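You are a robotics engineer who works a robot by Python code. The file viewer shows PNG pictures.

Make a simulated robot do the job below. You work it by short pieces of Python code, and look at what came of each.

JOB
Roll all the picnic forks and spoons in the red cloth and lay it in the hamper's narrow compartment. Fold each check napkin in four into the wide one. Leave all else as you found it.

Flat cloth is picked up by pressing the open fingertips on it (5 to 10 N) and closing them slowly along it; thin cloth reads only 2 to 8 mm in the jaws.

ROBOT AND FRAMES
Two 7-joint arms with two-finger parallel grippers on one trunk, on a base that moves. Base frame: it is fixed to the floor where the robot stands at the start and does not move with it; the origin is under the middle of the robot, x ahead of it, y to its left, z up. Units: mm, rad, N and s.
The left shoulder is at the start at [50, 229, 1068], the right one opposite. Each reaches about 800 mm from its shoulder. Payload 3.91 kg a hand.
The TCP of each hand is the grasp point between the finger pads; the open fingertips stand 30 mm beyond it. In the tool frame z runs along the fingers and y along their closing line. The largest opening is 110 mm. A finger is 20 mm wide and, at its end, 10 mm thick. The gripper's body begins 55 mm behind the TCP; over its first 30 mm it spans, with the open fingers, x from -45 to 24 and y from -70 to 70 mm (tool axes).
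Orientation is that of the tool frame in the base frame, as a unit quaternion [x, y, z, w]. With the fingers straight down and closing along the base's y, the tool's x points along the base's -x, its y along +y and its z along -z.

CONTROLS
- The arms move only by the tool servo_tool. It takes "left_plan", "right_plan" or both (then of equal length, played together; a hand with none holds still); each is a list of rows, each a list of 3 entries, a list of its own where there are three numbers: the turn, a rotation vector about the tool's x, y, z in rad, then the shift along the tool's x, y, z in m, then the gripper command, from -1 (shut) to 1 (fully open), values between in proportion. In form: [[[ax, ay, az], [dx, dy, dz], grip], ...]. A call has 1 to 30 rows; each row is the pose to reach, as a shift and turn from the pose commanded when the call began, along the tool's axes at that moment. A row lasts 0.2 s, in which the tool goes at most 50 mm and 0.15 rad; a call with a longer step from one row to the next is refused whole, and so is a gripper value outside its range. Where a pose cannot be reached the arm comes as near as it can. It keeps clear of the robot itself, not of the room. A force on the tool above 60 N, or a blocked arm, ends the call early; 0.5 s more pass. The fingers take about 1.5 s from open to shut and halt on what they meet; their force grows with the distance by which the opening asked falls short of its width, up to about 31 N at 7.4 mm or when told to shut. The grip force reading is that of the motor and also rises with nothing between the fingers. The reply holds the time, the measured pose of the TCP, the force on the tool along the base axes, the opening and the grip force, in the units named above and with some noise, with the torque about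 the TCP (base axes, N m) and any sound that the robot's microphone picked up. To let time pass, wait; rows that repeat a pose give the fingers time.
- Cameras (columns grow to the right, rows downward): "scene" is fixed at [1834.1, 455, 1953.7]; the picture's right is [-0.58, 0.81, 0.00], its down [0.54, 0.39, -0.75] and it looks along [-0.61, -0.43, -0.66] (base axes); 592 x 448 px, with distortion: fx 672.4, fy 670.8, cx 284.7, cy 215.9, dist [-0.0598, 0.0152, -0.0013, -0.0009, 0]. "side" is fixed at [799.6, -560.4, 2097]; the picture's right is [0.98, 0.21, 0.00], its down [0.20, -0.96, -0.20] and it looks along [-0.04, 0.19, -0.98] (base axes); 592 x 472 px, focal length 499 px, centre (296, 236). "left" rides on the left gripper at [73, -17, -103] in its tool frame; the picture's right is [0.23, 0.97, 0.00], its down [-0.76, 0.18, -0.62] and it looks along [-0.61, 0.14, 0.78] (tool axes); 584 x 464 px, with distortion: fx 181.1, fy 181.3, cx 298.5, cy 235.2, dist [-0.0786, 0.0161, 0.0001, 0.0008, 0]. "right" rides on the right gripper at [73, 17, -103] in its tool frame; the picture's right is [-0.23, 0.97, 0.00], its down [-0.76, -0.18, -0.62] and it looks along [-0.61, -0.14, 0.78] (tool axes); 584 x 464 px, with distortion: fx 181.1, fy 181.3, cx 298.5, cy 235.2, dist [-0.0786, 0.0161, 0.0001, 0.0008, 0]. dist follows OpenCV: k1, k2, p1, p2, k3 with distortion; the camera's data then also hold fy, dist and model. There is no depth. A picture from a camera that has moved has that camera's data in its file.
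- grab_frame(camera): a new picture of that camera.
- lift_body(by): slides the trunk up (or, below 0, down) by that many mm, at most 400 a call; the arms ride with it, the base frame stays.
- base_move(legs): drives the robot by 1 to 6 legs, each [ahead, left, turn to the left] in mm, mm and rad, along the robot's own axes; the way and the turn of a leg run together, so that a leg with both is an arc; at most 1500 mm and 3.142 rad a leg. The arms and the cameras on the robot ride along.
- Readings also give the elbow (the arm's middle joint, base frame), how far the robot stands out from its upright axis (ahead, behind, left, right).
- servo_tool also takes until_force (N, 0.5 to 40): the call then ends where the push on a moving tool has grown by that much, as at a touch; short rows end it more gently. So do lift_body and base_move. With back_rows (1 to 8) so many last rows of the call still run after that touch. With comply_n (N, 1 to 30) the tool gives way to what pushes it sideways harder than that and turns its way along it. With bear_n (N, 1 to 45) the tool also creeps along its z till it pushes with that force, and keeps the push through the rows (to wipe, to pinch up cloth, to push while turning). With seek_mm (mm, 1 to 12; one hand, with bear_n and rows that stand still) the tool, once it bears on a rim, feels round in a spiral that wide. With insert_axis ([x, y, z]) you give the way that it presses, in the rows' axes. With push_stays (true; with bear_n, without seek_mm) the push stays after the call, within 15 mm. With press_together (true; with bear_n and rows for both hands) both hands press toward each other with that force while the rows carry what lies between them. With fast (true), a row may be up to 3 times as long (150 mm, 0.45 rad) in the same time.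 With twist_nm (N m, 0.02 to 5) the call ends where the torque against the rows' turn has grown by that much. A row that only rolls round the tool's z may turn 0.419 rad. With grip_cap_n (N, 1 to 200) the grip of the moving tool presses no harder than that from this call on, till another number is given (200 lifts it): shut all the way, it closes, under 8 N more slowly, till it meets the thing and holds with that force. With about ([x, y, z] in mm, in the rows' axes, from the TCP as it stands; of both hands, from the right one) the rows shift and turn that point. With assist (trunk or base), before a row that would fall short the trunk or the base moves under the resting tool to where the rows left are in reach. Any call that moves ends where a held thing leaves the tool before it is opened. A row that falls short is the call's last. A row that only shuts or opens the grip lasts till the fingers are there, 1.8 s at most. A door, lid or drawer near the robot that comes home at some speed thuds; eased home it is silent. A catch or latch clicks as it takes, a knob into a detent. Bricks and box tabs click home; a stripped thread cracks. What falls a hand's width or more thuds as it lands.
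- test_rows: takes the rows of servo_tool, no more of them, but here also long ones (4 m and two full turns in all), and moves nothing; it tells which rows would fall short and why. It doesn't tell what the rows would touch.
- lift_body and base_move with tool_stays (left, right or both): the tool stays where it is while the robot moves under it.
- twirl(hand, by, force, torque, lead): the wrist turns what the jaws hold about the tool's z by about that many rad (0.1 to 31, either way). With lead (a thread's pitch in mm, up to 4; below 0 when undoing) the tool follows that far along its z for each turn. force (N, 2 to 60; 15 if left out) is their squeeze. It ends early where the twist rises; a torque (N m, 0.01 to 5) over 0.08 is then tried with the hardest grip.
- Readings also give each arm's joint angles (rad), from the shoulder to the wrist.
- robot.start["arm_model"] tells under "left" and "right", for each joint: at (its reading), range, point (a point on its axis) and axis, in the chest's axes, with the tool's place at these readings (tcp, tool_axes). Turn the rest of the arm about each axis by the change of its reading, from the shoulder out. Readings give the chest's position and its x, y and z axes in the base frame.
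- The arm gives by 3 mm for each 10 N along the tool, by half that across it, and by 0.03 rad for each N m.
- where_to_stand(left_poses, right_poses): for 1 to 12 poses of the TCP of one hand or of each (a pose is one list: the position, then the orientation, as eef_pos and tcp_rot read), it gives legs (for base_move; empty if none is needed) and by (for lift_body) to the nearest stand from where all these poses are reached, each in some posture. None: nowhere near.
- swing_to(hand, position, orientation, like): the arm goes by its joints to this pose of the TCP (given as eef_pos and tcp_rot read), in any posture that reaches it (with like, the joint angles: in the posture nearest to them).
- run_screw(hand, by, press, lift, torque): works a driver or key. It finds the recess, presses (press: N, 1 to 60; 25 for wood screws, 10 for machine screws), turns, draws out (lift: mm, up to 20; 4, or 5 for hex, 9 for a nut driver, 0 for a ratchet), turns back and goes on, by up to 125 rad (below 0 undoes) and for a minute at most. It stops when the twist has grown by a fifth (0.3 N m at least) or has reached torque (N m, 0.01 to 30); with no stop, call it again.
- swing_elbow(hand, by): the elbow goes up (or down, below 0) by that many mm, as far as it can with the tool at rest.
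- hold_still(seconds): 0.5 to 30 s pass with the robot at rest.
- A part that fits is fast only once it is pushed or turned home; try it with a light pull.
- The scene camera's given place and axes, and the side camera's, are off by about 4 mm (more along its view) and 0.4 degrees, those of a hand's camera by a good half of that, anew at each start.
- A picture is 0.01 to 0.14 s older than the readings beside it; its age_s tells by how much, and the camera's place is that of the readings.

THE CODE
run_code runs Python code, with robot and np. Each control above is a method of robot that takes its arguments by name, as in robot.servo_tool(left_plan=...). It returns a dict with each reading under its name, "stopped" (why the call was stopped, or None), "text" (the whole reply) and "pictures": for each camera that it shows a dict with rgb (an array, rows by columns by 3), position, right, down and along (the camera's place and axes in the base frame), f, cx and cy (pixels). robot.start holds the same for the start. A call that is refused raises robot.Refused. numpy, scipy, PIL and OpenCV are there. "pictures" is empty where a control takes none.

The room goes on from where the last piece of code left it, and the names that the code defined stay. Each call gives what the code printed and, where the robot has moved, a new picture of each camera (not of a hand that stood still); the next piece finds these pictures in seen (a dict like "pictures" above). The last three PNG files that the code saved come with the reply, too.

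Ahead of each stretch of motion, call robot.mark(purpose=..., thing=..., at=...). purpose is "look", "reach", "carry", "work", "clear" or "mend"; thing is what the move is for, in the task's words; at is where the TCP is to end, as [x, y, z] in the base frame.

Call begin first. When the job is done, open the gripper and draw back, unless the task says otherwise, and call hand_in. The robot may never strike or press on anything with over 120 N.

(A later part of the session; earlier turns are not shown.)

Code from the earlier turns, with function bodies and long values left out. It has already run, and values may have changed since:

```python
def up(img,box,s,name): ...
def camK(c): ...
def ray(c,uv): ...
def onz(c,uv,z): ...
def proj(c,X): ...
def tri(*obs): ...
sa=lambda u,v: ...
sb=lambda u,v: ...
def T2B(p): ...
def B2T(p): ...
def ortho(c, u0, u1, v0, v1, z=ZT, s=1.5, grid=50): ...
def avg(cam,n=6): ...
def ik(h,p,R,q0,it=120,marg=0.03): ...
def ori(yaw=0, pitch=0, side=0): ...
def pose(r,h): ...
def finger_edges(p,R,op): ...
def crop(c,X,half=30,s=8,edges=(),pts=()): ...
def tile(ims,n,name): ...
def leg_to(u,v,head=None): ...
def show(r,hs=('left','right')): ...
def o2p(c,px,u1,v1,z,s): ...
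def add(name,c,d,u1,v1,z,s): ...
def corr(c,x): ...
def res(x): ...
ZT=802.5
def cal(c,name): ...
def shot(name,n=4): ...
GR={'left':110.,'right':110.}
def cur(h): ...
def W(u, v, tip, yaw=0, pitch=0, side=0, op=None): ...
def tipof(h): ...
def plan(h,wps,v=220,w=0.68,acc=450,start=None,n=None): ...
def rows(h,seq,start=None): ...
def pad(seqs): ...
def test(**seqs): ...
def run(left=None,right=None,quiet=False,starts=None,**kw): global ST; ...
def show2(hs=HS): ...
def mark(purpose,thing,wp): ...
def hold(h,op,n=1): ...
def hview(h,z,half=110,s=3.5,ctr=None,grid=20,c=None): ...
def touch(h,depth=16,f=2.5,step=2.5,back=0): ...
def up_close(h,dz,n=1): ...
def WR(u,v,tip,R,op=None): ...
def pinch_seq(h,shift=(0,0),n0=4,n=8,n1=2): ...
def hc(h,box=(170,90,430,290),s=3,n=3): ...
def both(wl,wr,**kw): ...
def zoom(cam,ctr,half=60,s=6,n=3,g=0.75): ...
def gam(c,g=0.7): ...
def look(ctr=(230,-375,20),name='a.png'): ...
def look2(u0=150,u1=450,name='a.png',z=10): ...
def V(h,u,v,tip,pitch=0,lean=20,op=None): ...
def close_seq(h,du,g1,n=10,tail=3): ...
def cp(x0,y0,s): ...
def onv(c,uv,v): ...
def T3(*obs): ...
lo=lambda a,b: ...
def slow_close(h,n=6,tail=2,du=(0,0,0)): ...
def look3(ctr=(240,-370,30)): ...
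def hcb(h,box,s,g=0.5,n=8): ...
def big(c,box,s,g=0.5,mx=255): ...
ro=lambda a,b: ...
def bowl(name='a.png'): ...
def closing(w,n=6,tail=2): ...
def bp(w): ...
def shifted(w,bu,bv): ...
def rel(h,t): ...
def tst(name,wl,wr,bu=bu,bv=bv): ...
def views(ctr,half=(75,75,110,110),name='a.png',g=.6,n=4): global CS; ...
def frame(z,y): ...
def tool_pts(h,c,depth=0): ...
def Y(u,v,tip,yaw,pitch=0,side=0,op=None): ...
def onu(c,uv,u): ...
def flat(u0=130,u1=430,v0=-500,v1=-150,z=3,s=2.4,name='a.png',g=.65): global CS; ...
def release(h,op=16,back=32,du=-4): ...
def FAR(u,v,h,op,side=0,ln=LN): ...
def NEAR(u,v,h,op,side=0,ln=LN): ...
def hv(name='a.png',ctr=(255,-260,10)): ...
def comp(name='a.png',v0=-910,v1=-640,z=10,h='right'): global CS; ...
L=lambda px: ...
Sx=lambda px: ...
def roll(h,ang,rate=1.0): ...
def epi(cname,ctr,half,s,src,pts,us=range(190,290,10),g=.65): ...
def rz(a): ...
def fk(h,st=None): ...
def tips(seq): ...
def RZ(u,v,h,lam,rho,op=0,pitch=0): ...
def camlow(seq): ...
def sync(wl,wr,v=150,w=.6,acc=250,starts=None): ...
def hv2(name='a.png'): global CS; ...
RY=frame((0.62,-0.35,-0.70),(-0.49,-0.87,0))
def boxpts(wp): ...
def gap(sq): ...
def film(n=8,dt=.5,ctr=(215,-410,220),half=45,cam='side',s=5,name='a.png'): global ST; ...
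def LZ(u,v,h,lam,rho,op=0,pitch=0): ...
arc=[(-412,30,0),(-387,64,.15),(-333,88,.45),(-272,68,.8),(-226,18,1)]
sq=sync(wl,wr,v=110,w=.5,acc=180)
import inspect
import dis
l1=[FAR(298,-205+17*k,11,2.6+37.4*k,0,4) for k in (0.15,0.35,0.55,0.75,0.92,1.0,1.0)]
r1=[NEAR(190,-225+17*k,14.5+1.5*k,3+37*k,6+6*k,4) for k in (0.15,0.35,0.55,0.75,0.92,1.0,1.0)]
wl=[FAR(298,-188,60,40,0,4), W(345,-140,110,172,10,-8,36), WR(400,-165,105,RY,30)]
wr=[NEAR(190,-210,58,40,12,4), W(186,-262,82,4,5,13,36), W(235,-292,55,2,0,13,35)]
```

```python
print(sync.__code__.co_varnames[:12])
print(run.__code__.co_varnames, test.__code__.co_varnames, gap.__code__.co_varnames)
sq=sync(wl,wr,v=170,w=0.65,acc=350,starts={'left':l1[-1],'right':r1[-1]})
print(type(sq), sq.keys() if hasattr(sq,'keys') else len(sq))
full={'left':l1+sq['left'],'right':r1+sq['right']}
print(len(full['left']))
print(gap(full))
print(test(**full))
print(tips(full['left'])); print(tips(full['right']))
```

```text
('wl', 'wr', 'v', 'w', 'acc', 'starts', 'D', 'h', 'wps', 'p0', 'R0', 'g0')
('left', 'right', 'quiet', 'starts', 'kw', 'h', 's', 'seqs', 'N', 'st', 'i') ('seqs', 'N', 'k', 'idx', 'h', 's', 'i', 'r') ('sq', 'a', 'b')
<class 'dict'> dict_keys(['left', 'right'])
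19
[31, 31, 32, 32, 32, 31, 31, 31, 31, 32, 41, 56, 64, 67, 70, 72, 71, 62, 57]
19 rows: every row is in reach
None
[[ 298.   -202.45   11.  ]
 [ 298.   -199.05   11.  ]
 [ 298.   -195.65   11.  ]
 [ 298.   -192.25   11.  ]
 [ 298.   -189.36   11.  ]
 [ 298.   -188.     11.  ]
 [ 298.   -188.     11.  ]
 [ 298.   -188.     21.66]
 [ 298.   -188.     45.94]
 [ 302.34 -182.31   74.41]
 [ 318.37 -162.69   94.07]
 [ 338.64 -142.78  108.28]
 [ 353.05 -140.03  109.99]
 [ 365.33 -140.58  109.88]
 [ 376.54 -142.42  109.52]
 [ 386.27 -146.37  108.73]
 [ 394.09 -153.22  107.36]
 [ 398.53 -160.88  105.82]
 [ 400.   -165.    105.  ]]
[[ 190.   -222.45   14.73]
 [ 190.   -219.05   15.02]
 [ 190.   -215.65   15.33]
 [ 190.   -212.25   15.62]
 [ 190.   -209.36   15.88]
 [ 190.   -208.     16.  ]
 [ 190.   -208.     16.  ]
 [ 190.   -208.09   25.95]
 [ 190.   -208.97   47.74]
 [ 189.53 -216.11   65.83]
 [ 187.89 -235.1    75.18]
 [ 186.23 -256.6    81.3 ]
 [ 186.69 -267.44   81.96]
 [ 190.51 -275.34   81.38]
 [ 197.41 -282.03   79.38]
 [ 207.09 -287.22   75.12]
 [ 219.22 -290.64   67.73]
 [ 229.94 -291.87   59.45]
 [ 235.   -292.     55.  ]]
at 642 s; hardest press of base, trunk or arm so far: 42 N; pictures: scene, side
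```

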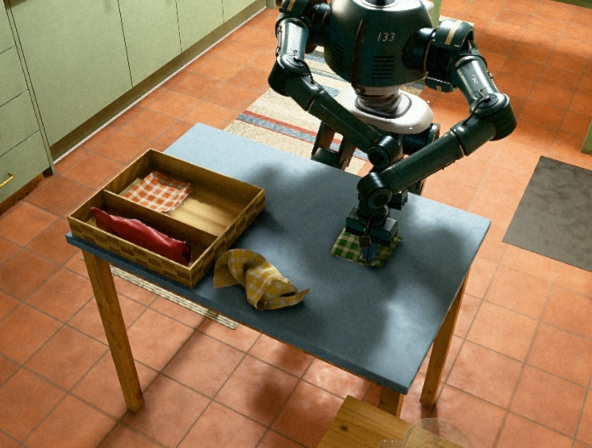

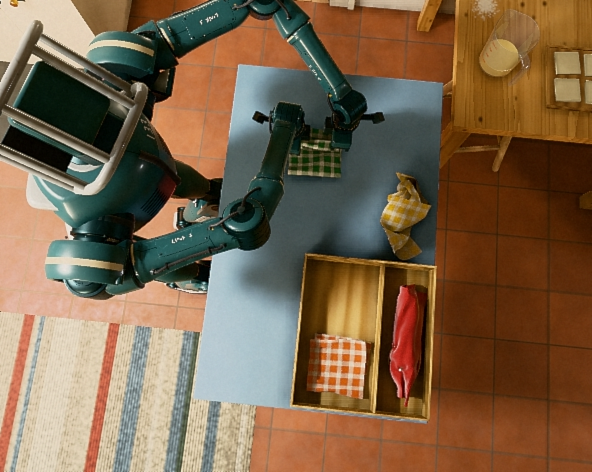

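```python
mark('clear','green check napkin',wr[-1])
run(left=full['left'],right=full['right'],grip_cap_n=200)
show2()
flat(130,380,-380,-130,z=6,s=3.2,name='a.png')
```

```text
t 646.7 stopped: None ["left joints allow a turn about the tool's z of: [3.142, -2.793]", "right joints allow a turn about the tool's z of: [5.236, -1.047]", 'hardest press of base, trunk or arm so far: 42 N', 'stops so far: 1']
  left tip [ 399.2 -165.   105.9] z [ 0.62 -0.35 -0.7 ] y [-0.5  -0.87 -0.  ] F [-0.1 -0.4  1.3] op 30.7 gf 0.1 q [ 1.71  1.03 -1.97  1.65 -1.64  0.49  0.16]
  right tip [ 234.7 -291.5   55.4] z [ 0.    0.22 -0.97] y [-0.04  0.97  0.22] F [ 0.2 -0.6 -0.3] op 36.9 gf 0.0 q [ 1.64 -0.06 -1.85  1.3  -1.37  1.1  -1.87]
t 646.7 stopped: None ["left joints allow a turn about the tool's z of: [3.142, -2.793]", "right joints allow a turn about the tool's z of: [5.236, -1.047]", 'hardest press of base, trunk or arm so far: 42 N', 'stops so far: 1']
  left tip [ 399.2 -165.   105.9] z [ 0.62 -0.35 -0.7 ] y [-0.5  -0.87 -0.  ] F [-0.1 -0.4  1.3] op 30.7 gf 0.1 q [ 1.71  1.03 -1.97  1.65 -1.64  0.49  0.16]
  right tip [ 234.7 -291.5   55.4] z [ 0.    0.22 -0.97] y [-0.04  0.97  0.22] F [ 0.2 -0.6 -0.3] op 36.9 gf 0.0 q [ 1.64 -0.06 -1.85  1.3  -1.37  1.1  -1.87]
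at 647 s; hardest press of base, trunk or arm so far: 42 N; pictures: scene, right, left, side, a.png
```

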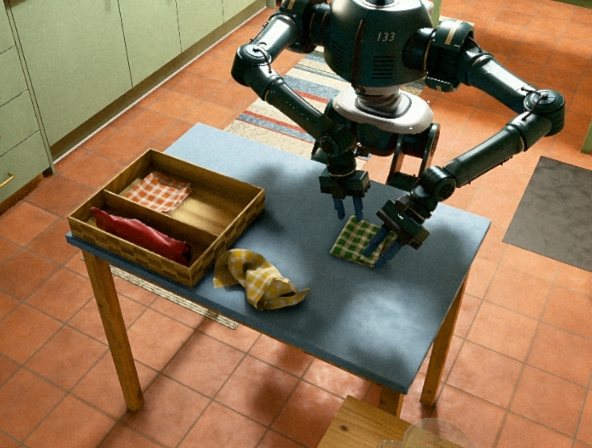

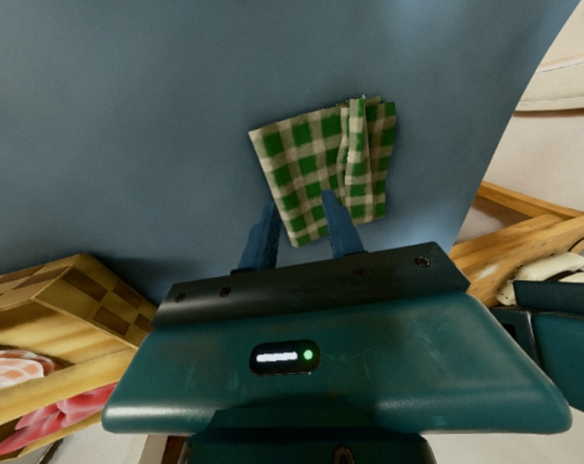

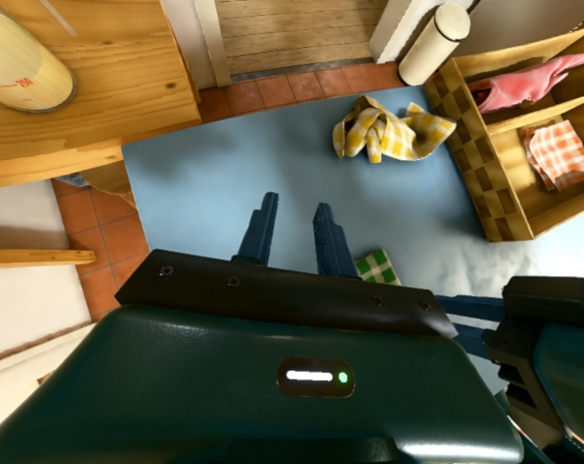

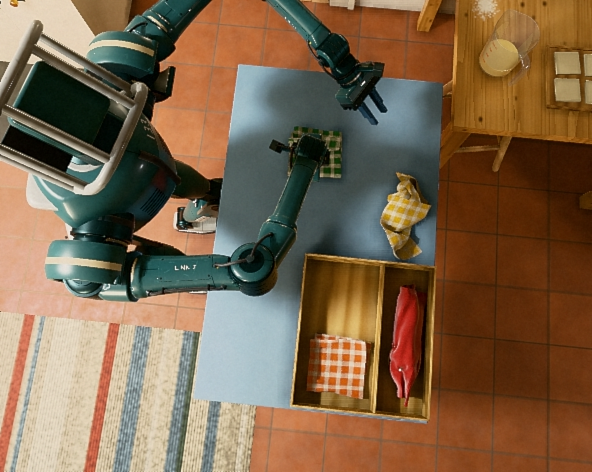

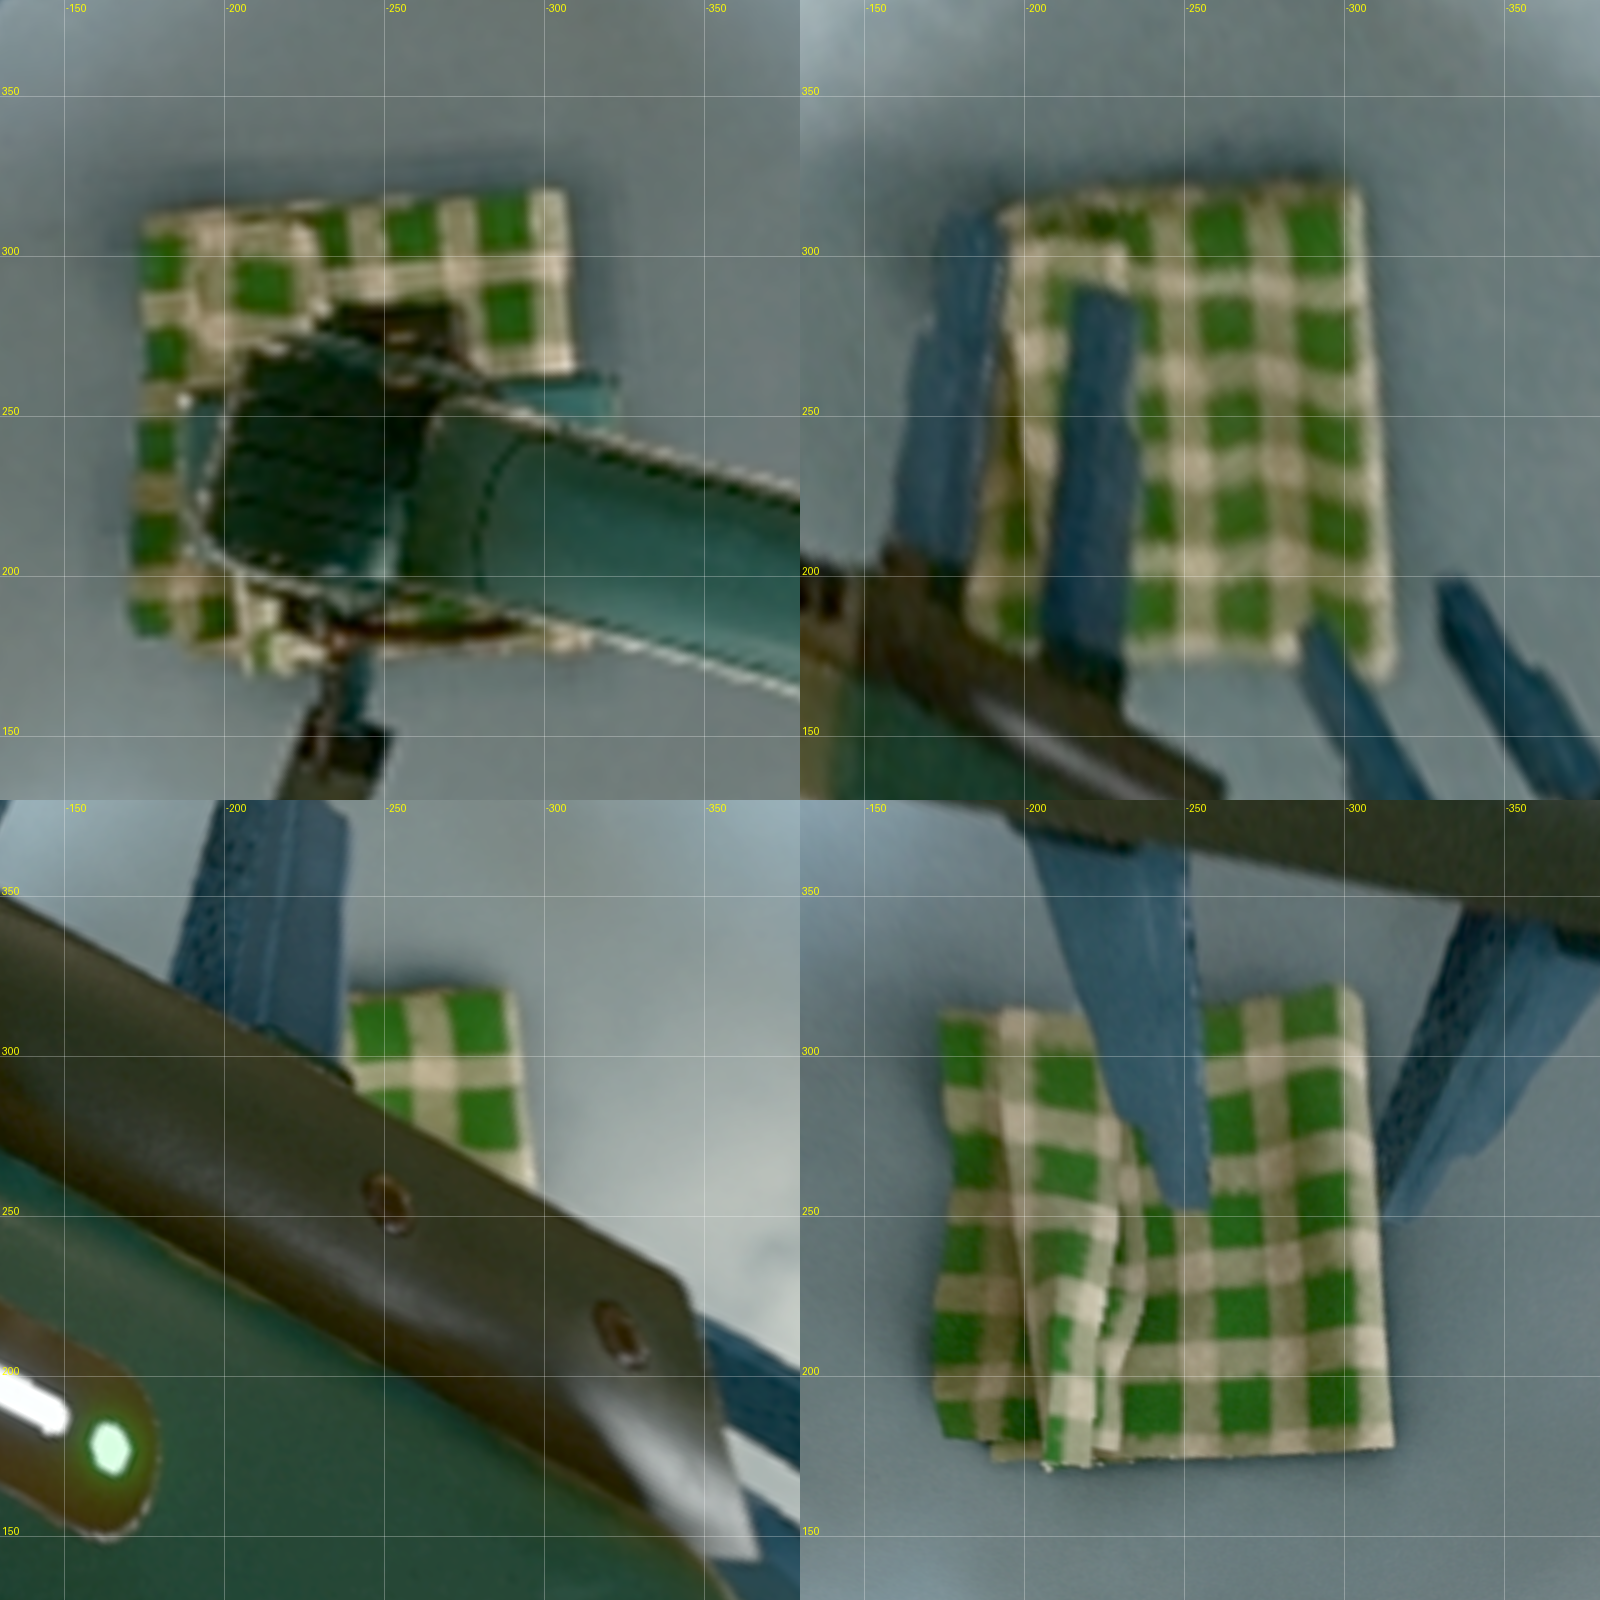

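```python
wp=W(247,-296.5,9,4,0,5.5,34)
sq1=plan('right',[W(245,-296,30,4,0,7,34),wp],v=90,acc=250)
ve=-762
def carry_wps(u,ve,hend,op=0):
    return [W(u,ve+148,142,0,0,8,op),W(u,ve+141,122,0,0,10,op),W(u,ve+93,100,0,0,12,op),W(u,ve+41,58,0,0,13,op),W(u,ve+11,27+hend-14,0,0,13,op),W(u,ve,hend,0,0,13,op)]
cw=[W(247,-275,60,4,0,5,0),W(250,-255,140,3,0,4,0),W(270,-300,200,2,0,4,0),W(330,-500,205,0,0,6,0),W(344,-600,175,0,0,8,0)]+carry_wps(344,ve,20)
sq2=plan('right',cw,v=150,acc=250,start=wp)
print(len(sq1),len(sq2))
print(test(right=sq1+sq2))
comp('a.png',v0=-910,v1=-520,z=10,h='left')
```

```text
4 28
32 rows: every row is in reach
None
at 647 s; hardest press of base, trunk or arm so far: 42 N; pictures: scene, side, a.png
```

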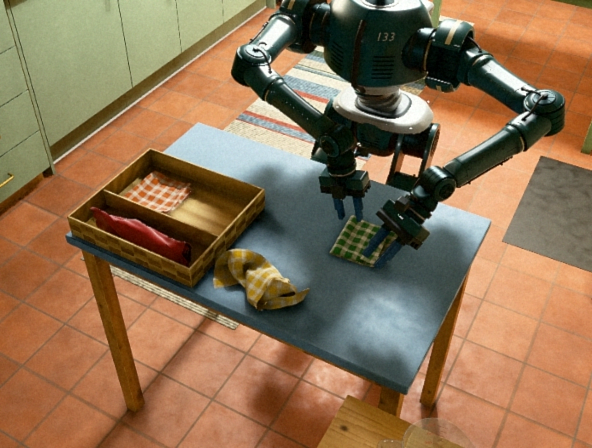

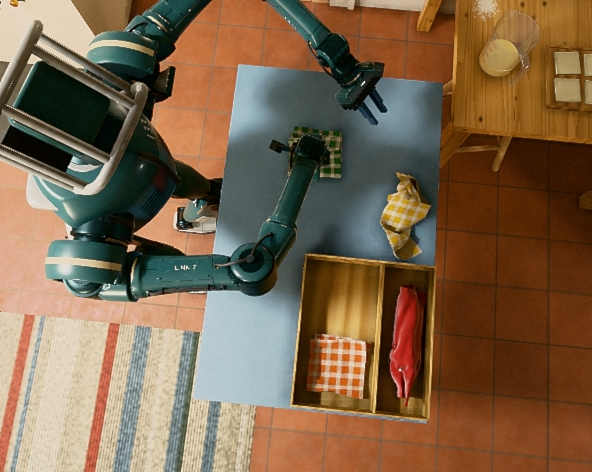

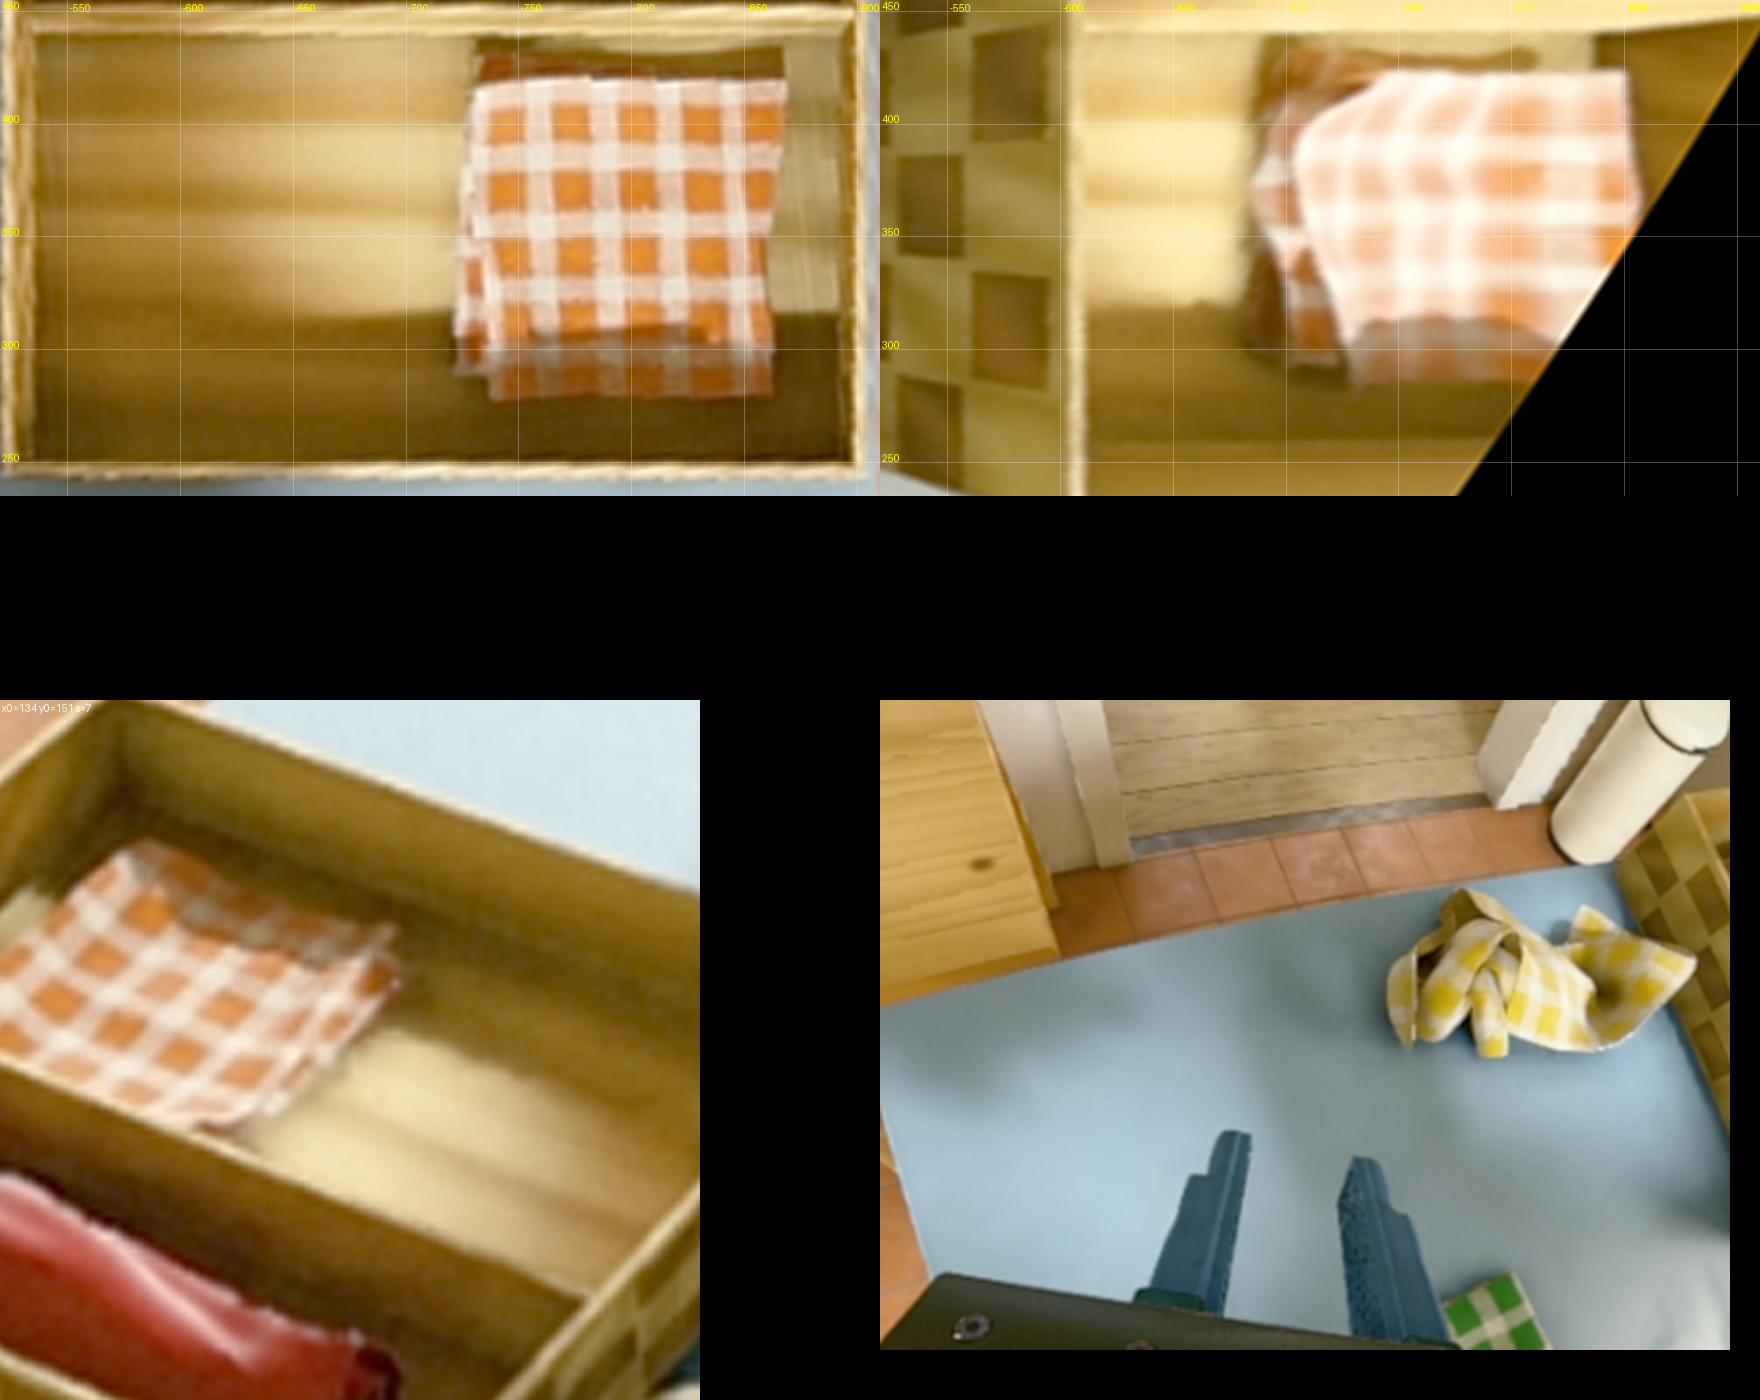

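```python
mark('reach','green check napkin',wp)
run(right=sq1)
ps=pinch_seq('right',(-1,13),n0=3,n=7)
print(tips(ps)[[0,-1]], [round(p[2],1) for p in ps])
run(right=ps,bear_n=6)
hv2('a.png')
flat(130,380,-380,-130,z=6,s=2.6,name='b.png')
```

```text
t 648.0 stopped: None ["right joints allow a turn about the tool's z of: [5.236, -1.047]", 'hardest press of base, trunk or arm so far: 42 N', 'stops so far: 1']
  right tip [ 246.9 -297.1    8.4] z [-0.    0.09 -1.  ] y [-0.07  0.99  0.09] F [ 0.1 -0.6 -0.1] op 33.8 gf 0.0 q [ 1.56 -0.18 -1.92  1.1  -1.38  1.17 -1.96]
[[ 246.9  -297.11    8.43]
 [ 245.9  -284.11    8.43]] [34.0, 34.0, 34.0, 29.1, 24.3, 19.4, 14.6, 9.7, 4.9, 0.0, 0.0, 0.0]
t 650.7 stopped: None ["right joints allow a turn about the tool's z of: [5.061, -1.047]", 'hardest press of base, trunk or arm so far: 42 N', 'stops so far: 1']
  right tip [ 246.4 -282.8    3.4] z [-0.   0.1 -1. ] y [-0.06  0.99  0.1 ] F [-0.1 -2.2  5.9] op 6.5 gf 9.4 q [ 1.54 -0.23 -1.92  1.03 -1.39  1.17 -1.97]
at 651 s; hardest press of base, trunk or arm so far: 42 N; pictures: scene, right, side, a.png, b.png
```

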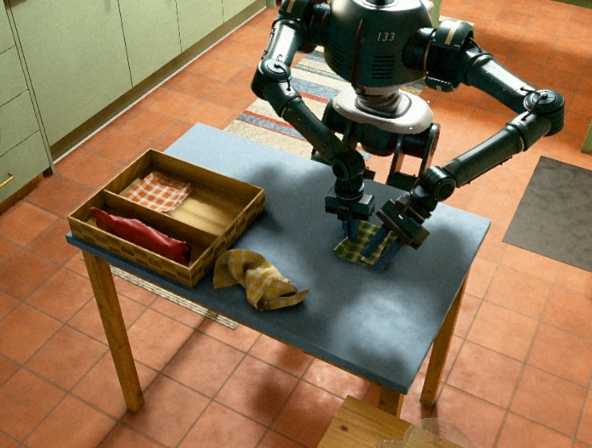

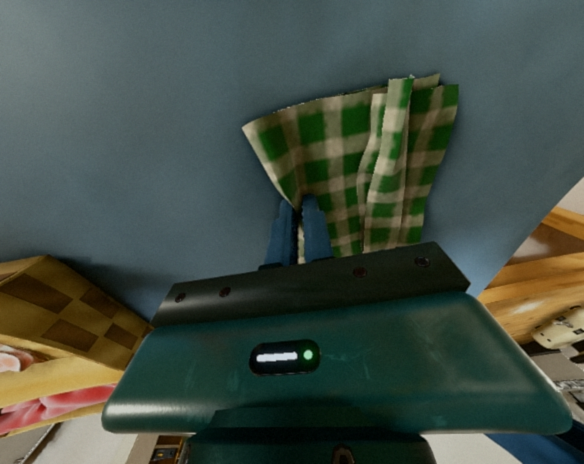

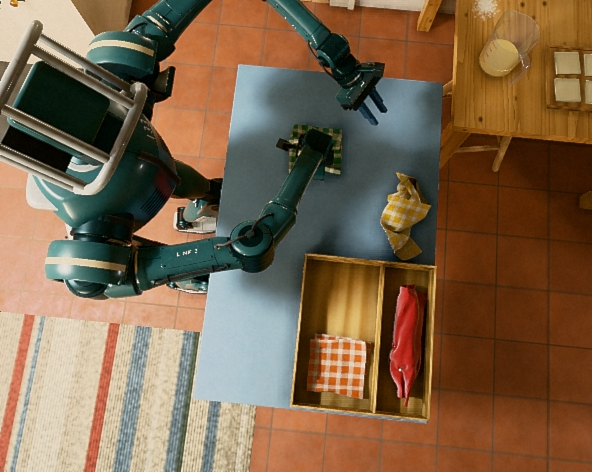

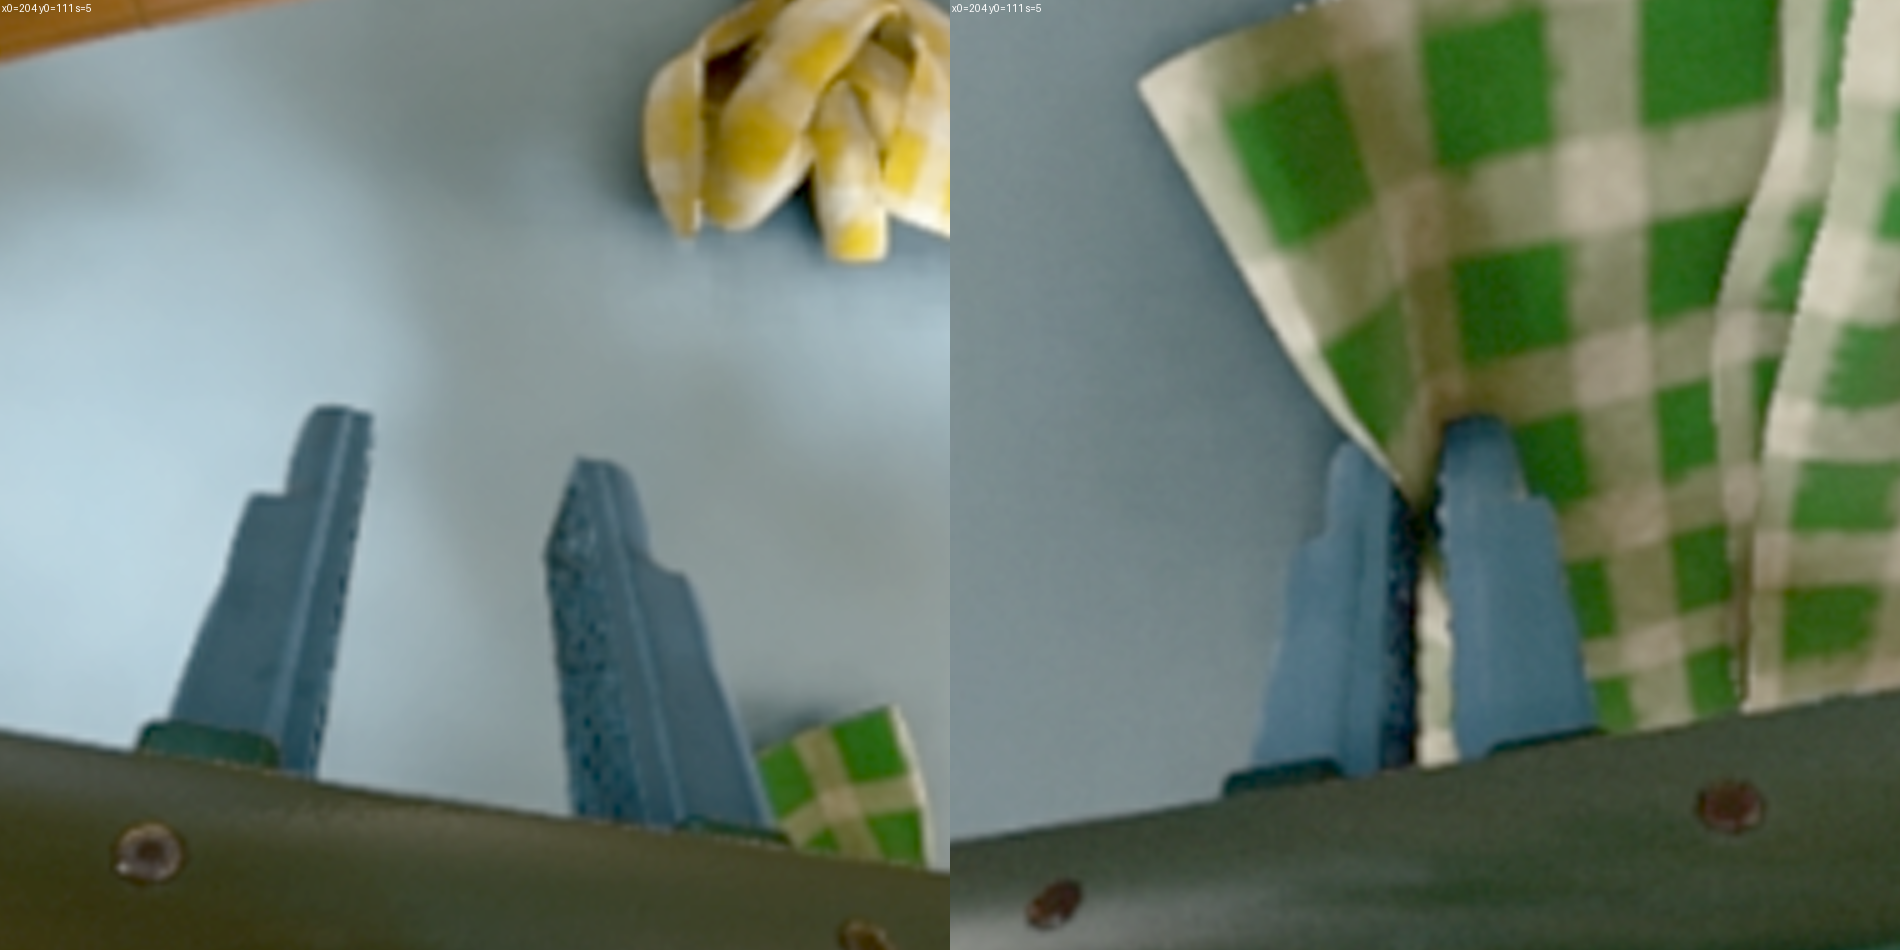

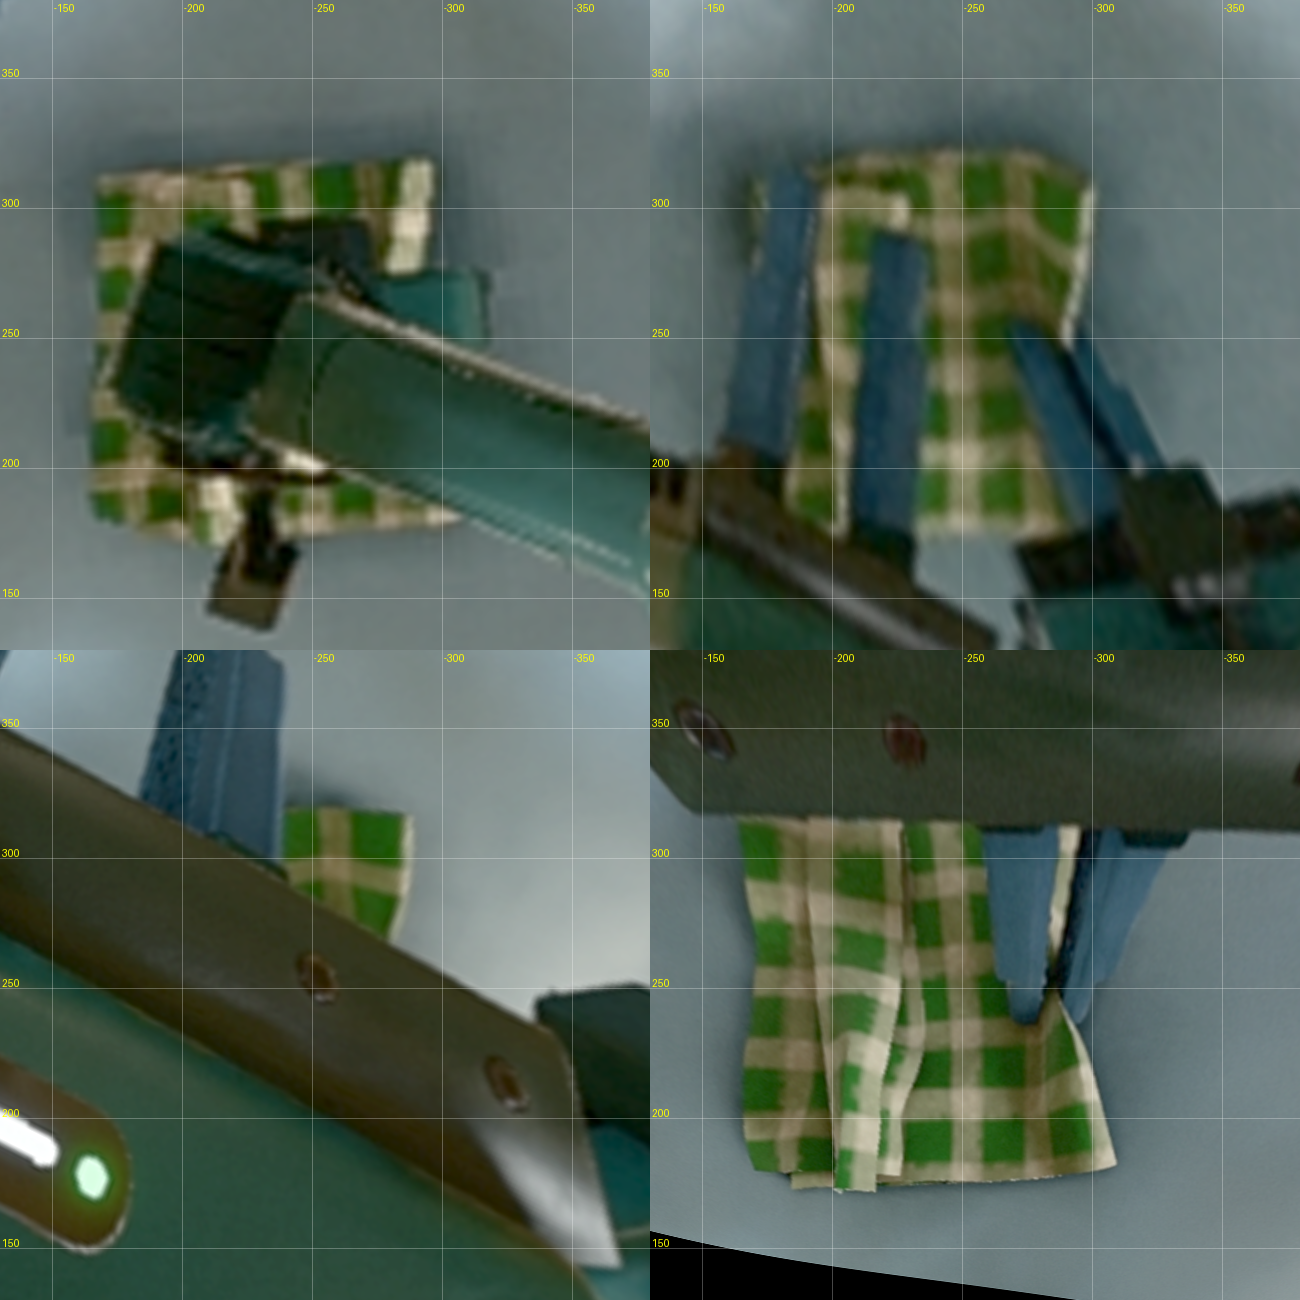

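```python
cw=[W(246,-272,45,4,0,5,0),W(246,-245,115,3,0,3,0),W(255,-262,190,2,0,2,0),W(290,-380,220,0,0,3,0),W(335,-540,218,0,0,5,0),W(344,-610,195,0,0,6,0)]
sq2=plan('right',cw,v=170,acc=220)
print(len(sq2)); test(right=sq2)
mark('carry','green check napkin',cw[-1])
run(right=sq2)
views((344,-610,130),(70,70,110,130),'a.png')
```

```text
20
20 rows: every row is in reach
t 655.1 stopped: None ["right joints allow a turn about the tool's z of: [5.585, -0.524]", 'hardest press of base, trunk or arm so far: 42 N', 'stops so far: 1']
  right tip [ 344.8 -610.6  191.5] z [ 0.01  0.1  -0.99] y [0.   0.99 0.1 ] F [ 0.3 -0.3 -0.3] op 2.6 gf 30.8 q [ 1.83  0.58 -1.74  1.28 -1.28  1.54 -2.44]
at 656 s; hardest press of base, trunk or arm so far: 42 N; pictures: scene, right, side, a.png
```

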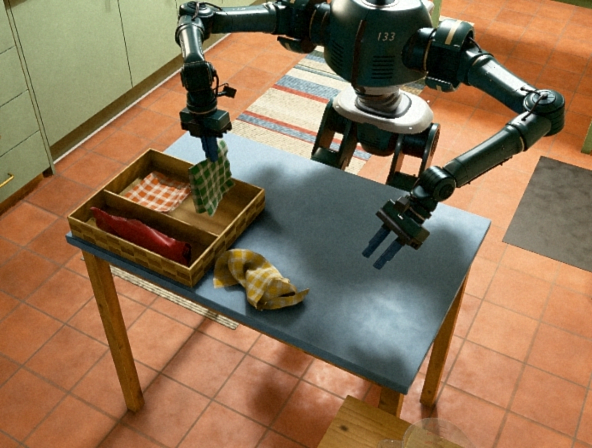

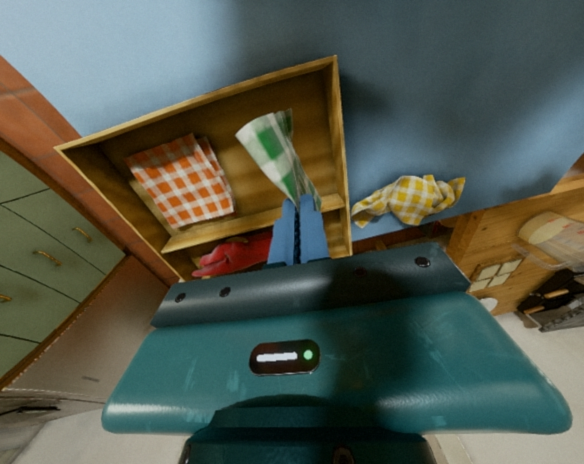

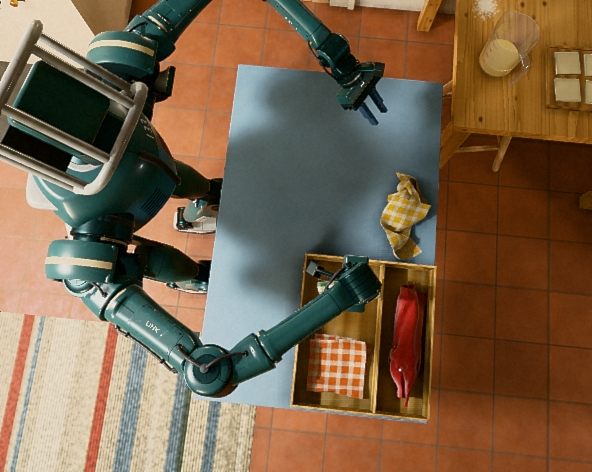

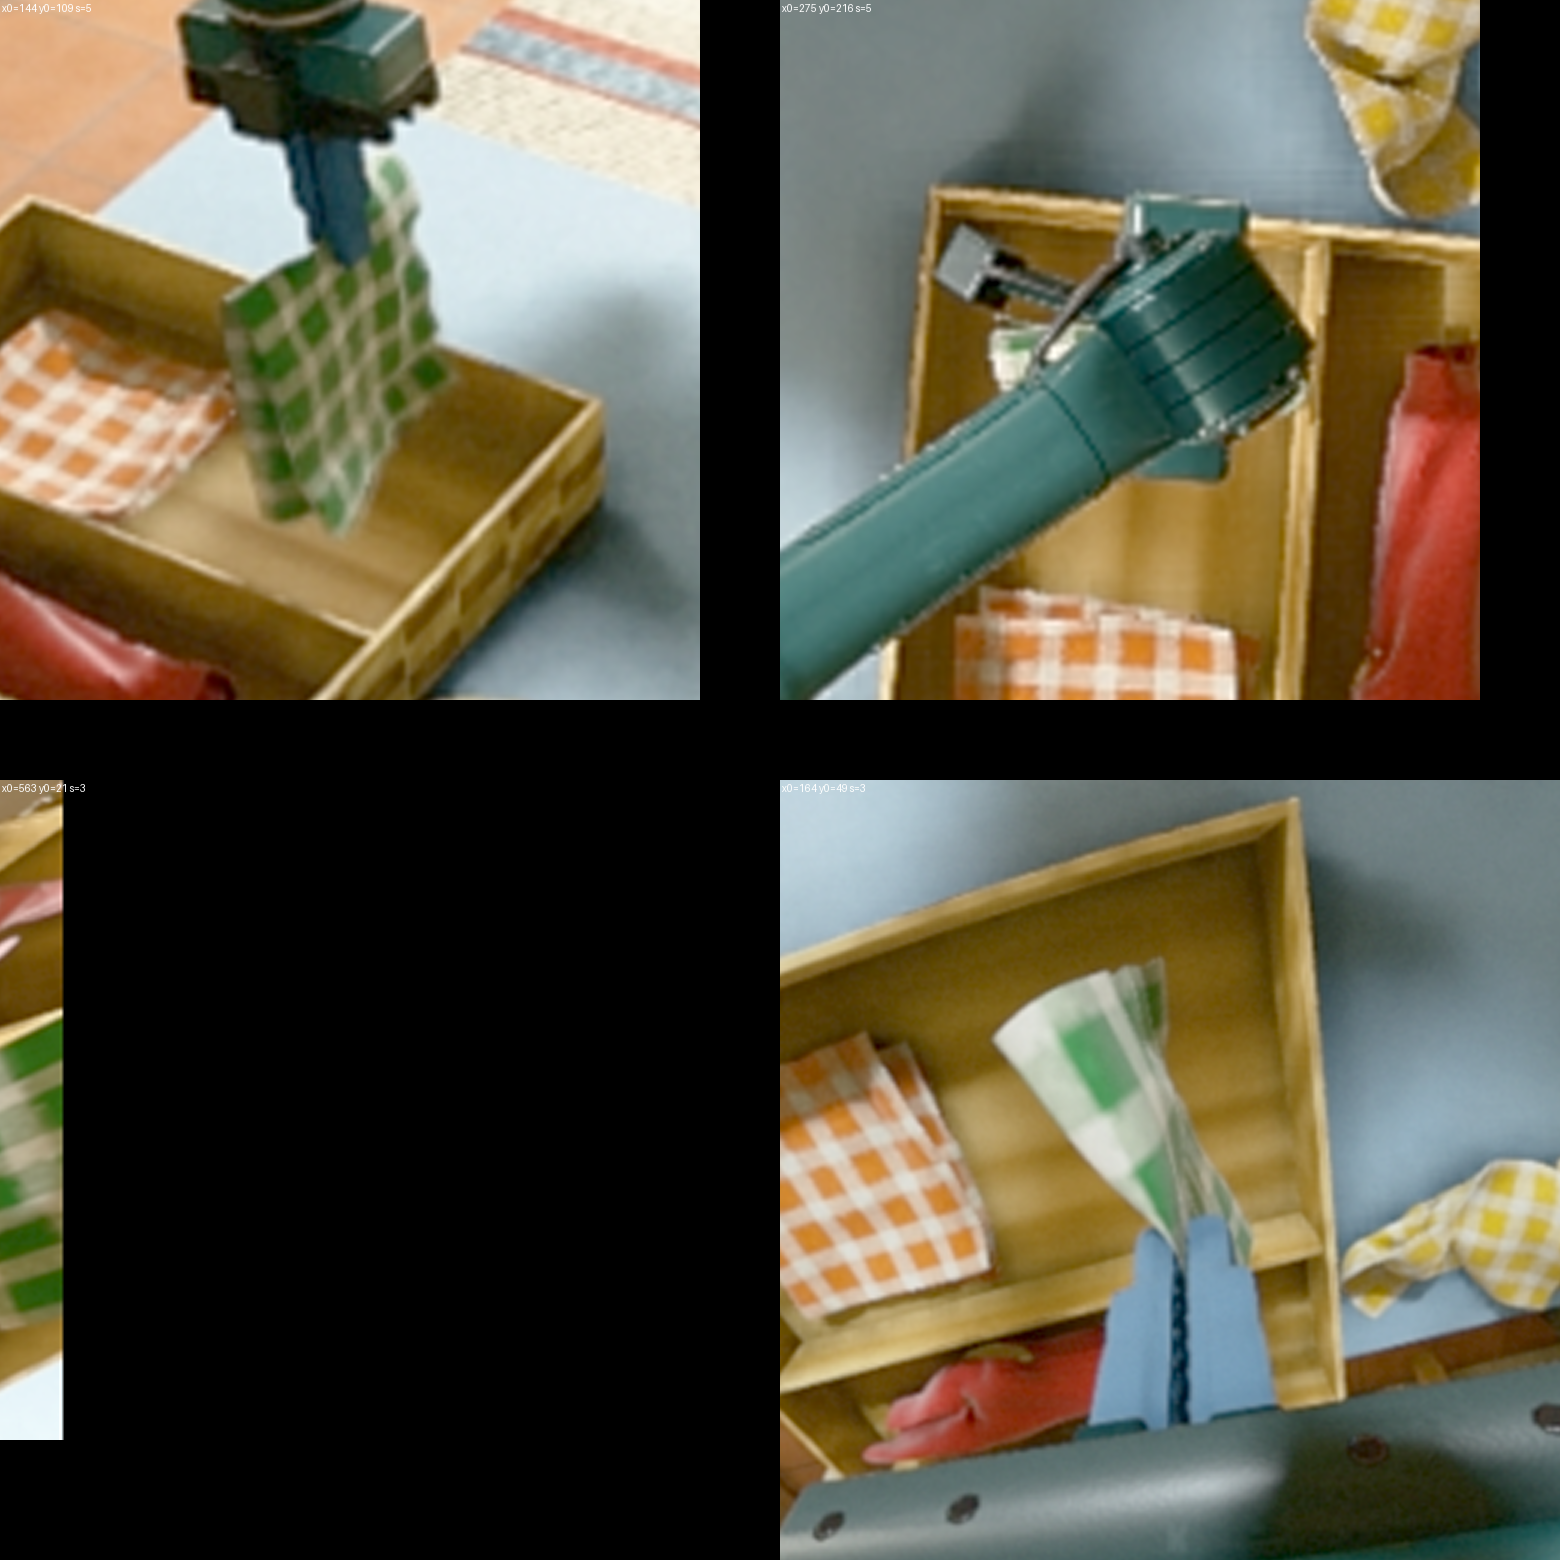

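```python
import time
time.sleep(1.0)
cs=shot('scene',6); cr=shot('right',6); cl=shot('left',4)
pts=[(344,-610,191),(275,-610,191),(415,-610,191),(275,-610,60),(415,-610,60),(344,-610,60)]
try:
    ims=[crop(gam(cs,0.7),T2B((344,-610,125)),55,8,pts=[T2B(p) for p in pts])]
except Exception as e:
    print(e)
    ims=None
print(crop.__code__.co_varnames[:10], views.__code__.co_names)
if ims: ims[0].save('a.png')
```

```text
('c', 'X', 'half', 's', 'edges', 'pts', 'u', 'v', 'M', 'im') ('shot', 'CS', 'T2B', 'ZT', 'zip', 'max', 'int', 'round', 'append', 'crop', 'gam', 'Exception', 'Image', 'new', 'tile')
at 656 s; hardest press of base, trunk or arm so far: 42 N; pictures: a.png
```

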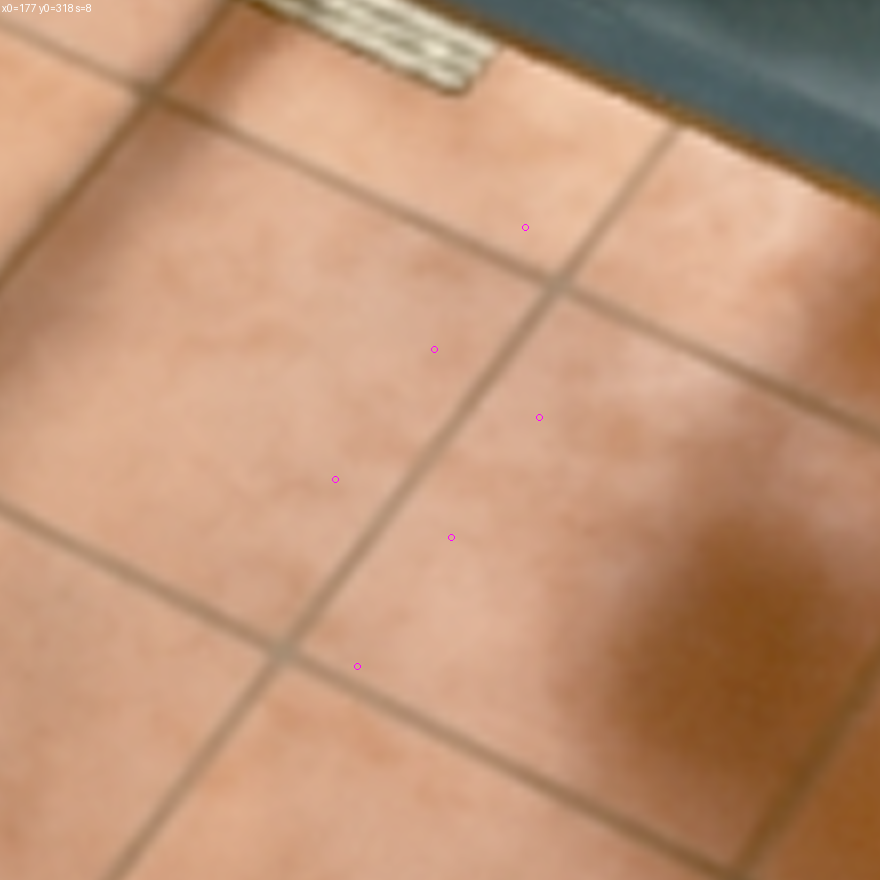

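```python
def TB(p): return T2B((p[0],p[1],p[2]+ZT))
a=crop(gam(cs,0.7),TB((344,-610,125)),55,8,pts=[TB(p) for p in pts])
b=crop(gam(cr,0.7),TB((330,-610,120)),88,5,pts=[TB(p) for p in pts])
tile([a,b],2,'a.png')
```

```text
at 656 s; hardest press of base, trunk or arm so far: 42 N; pictures: a.png
```

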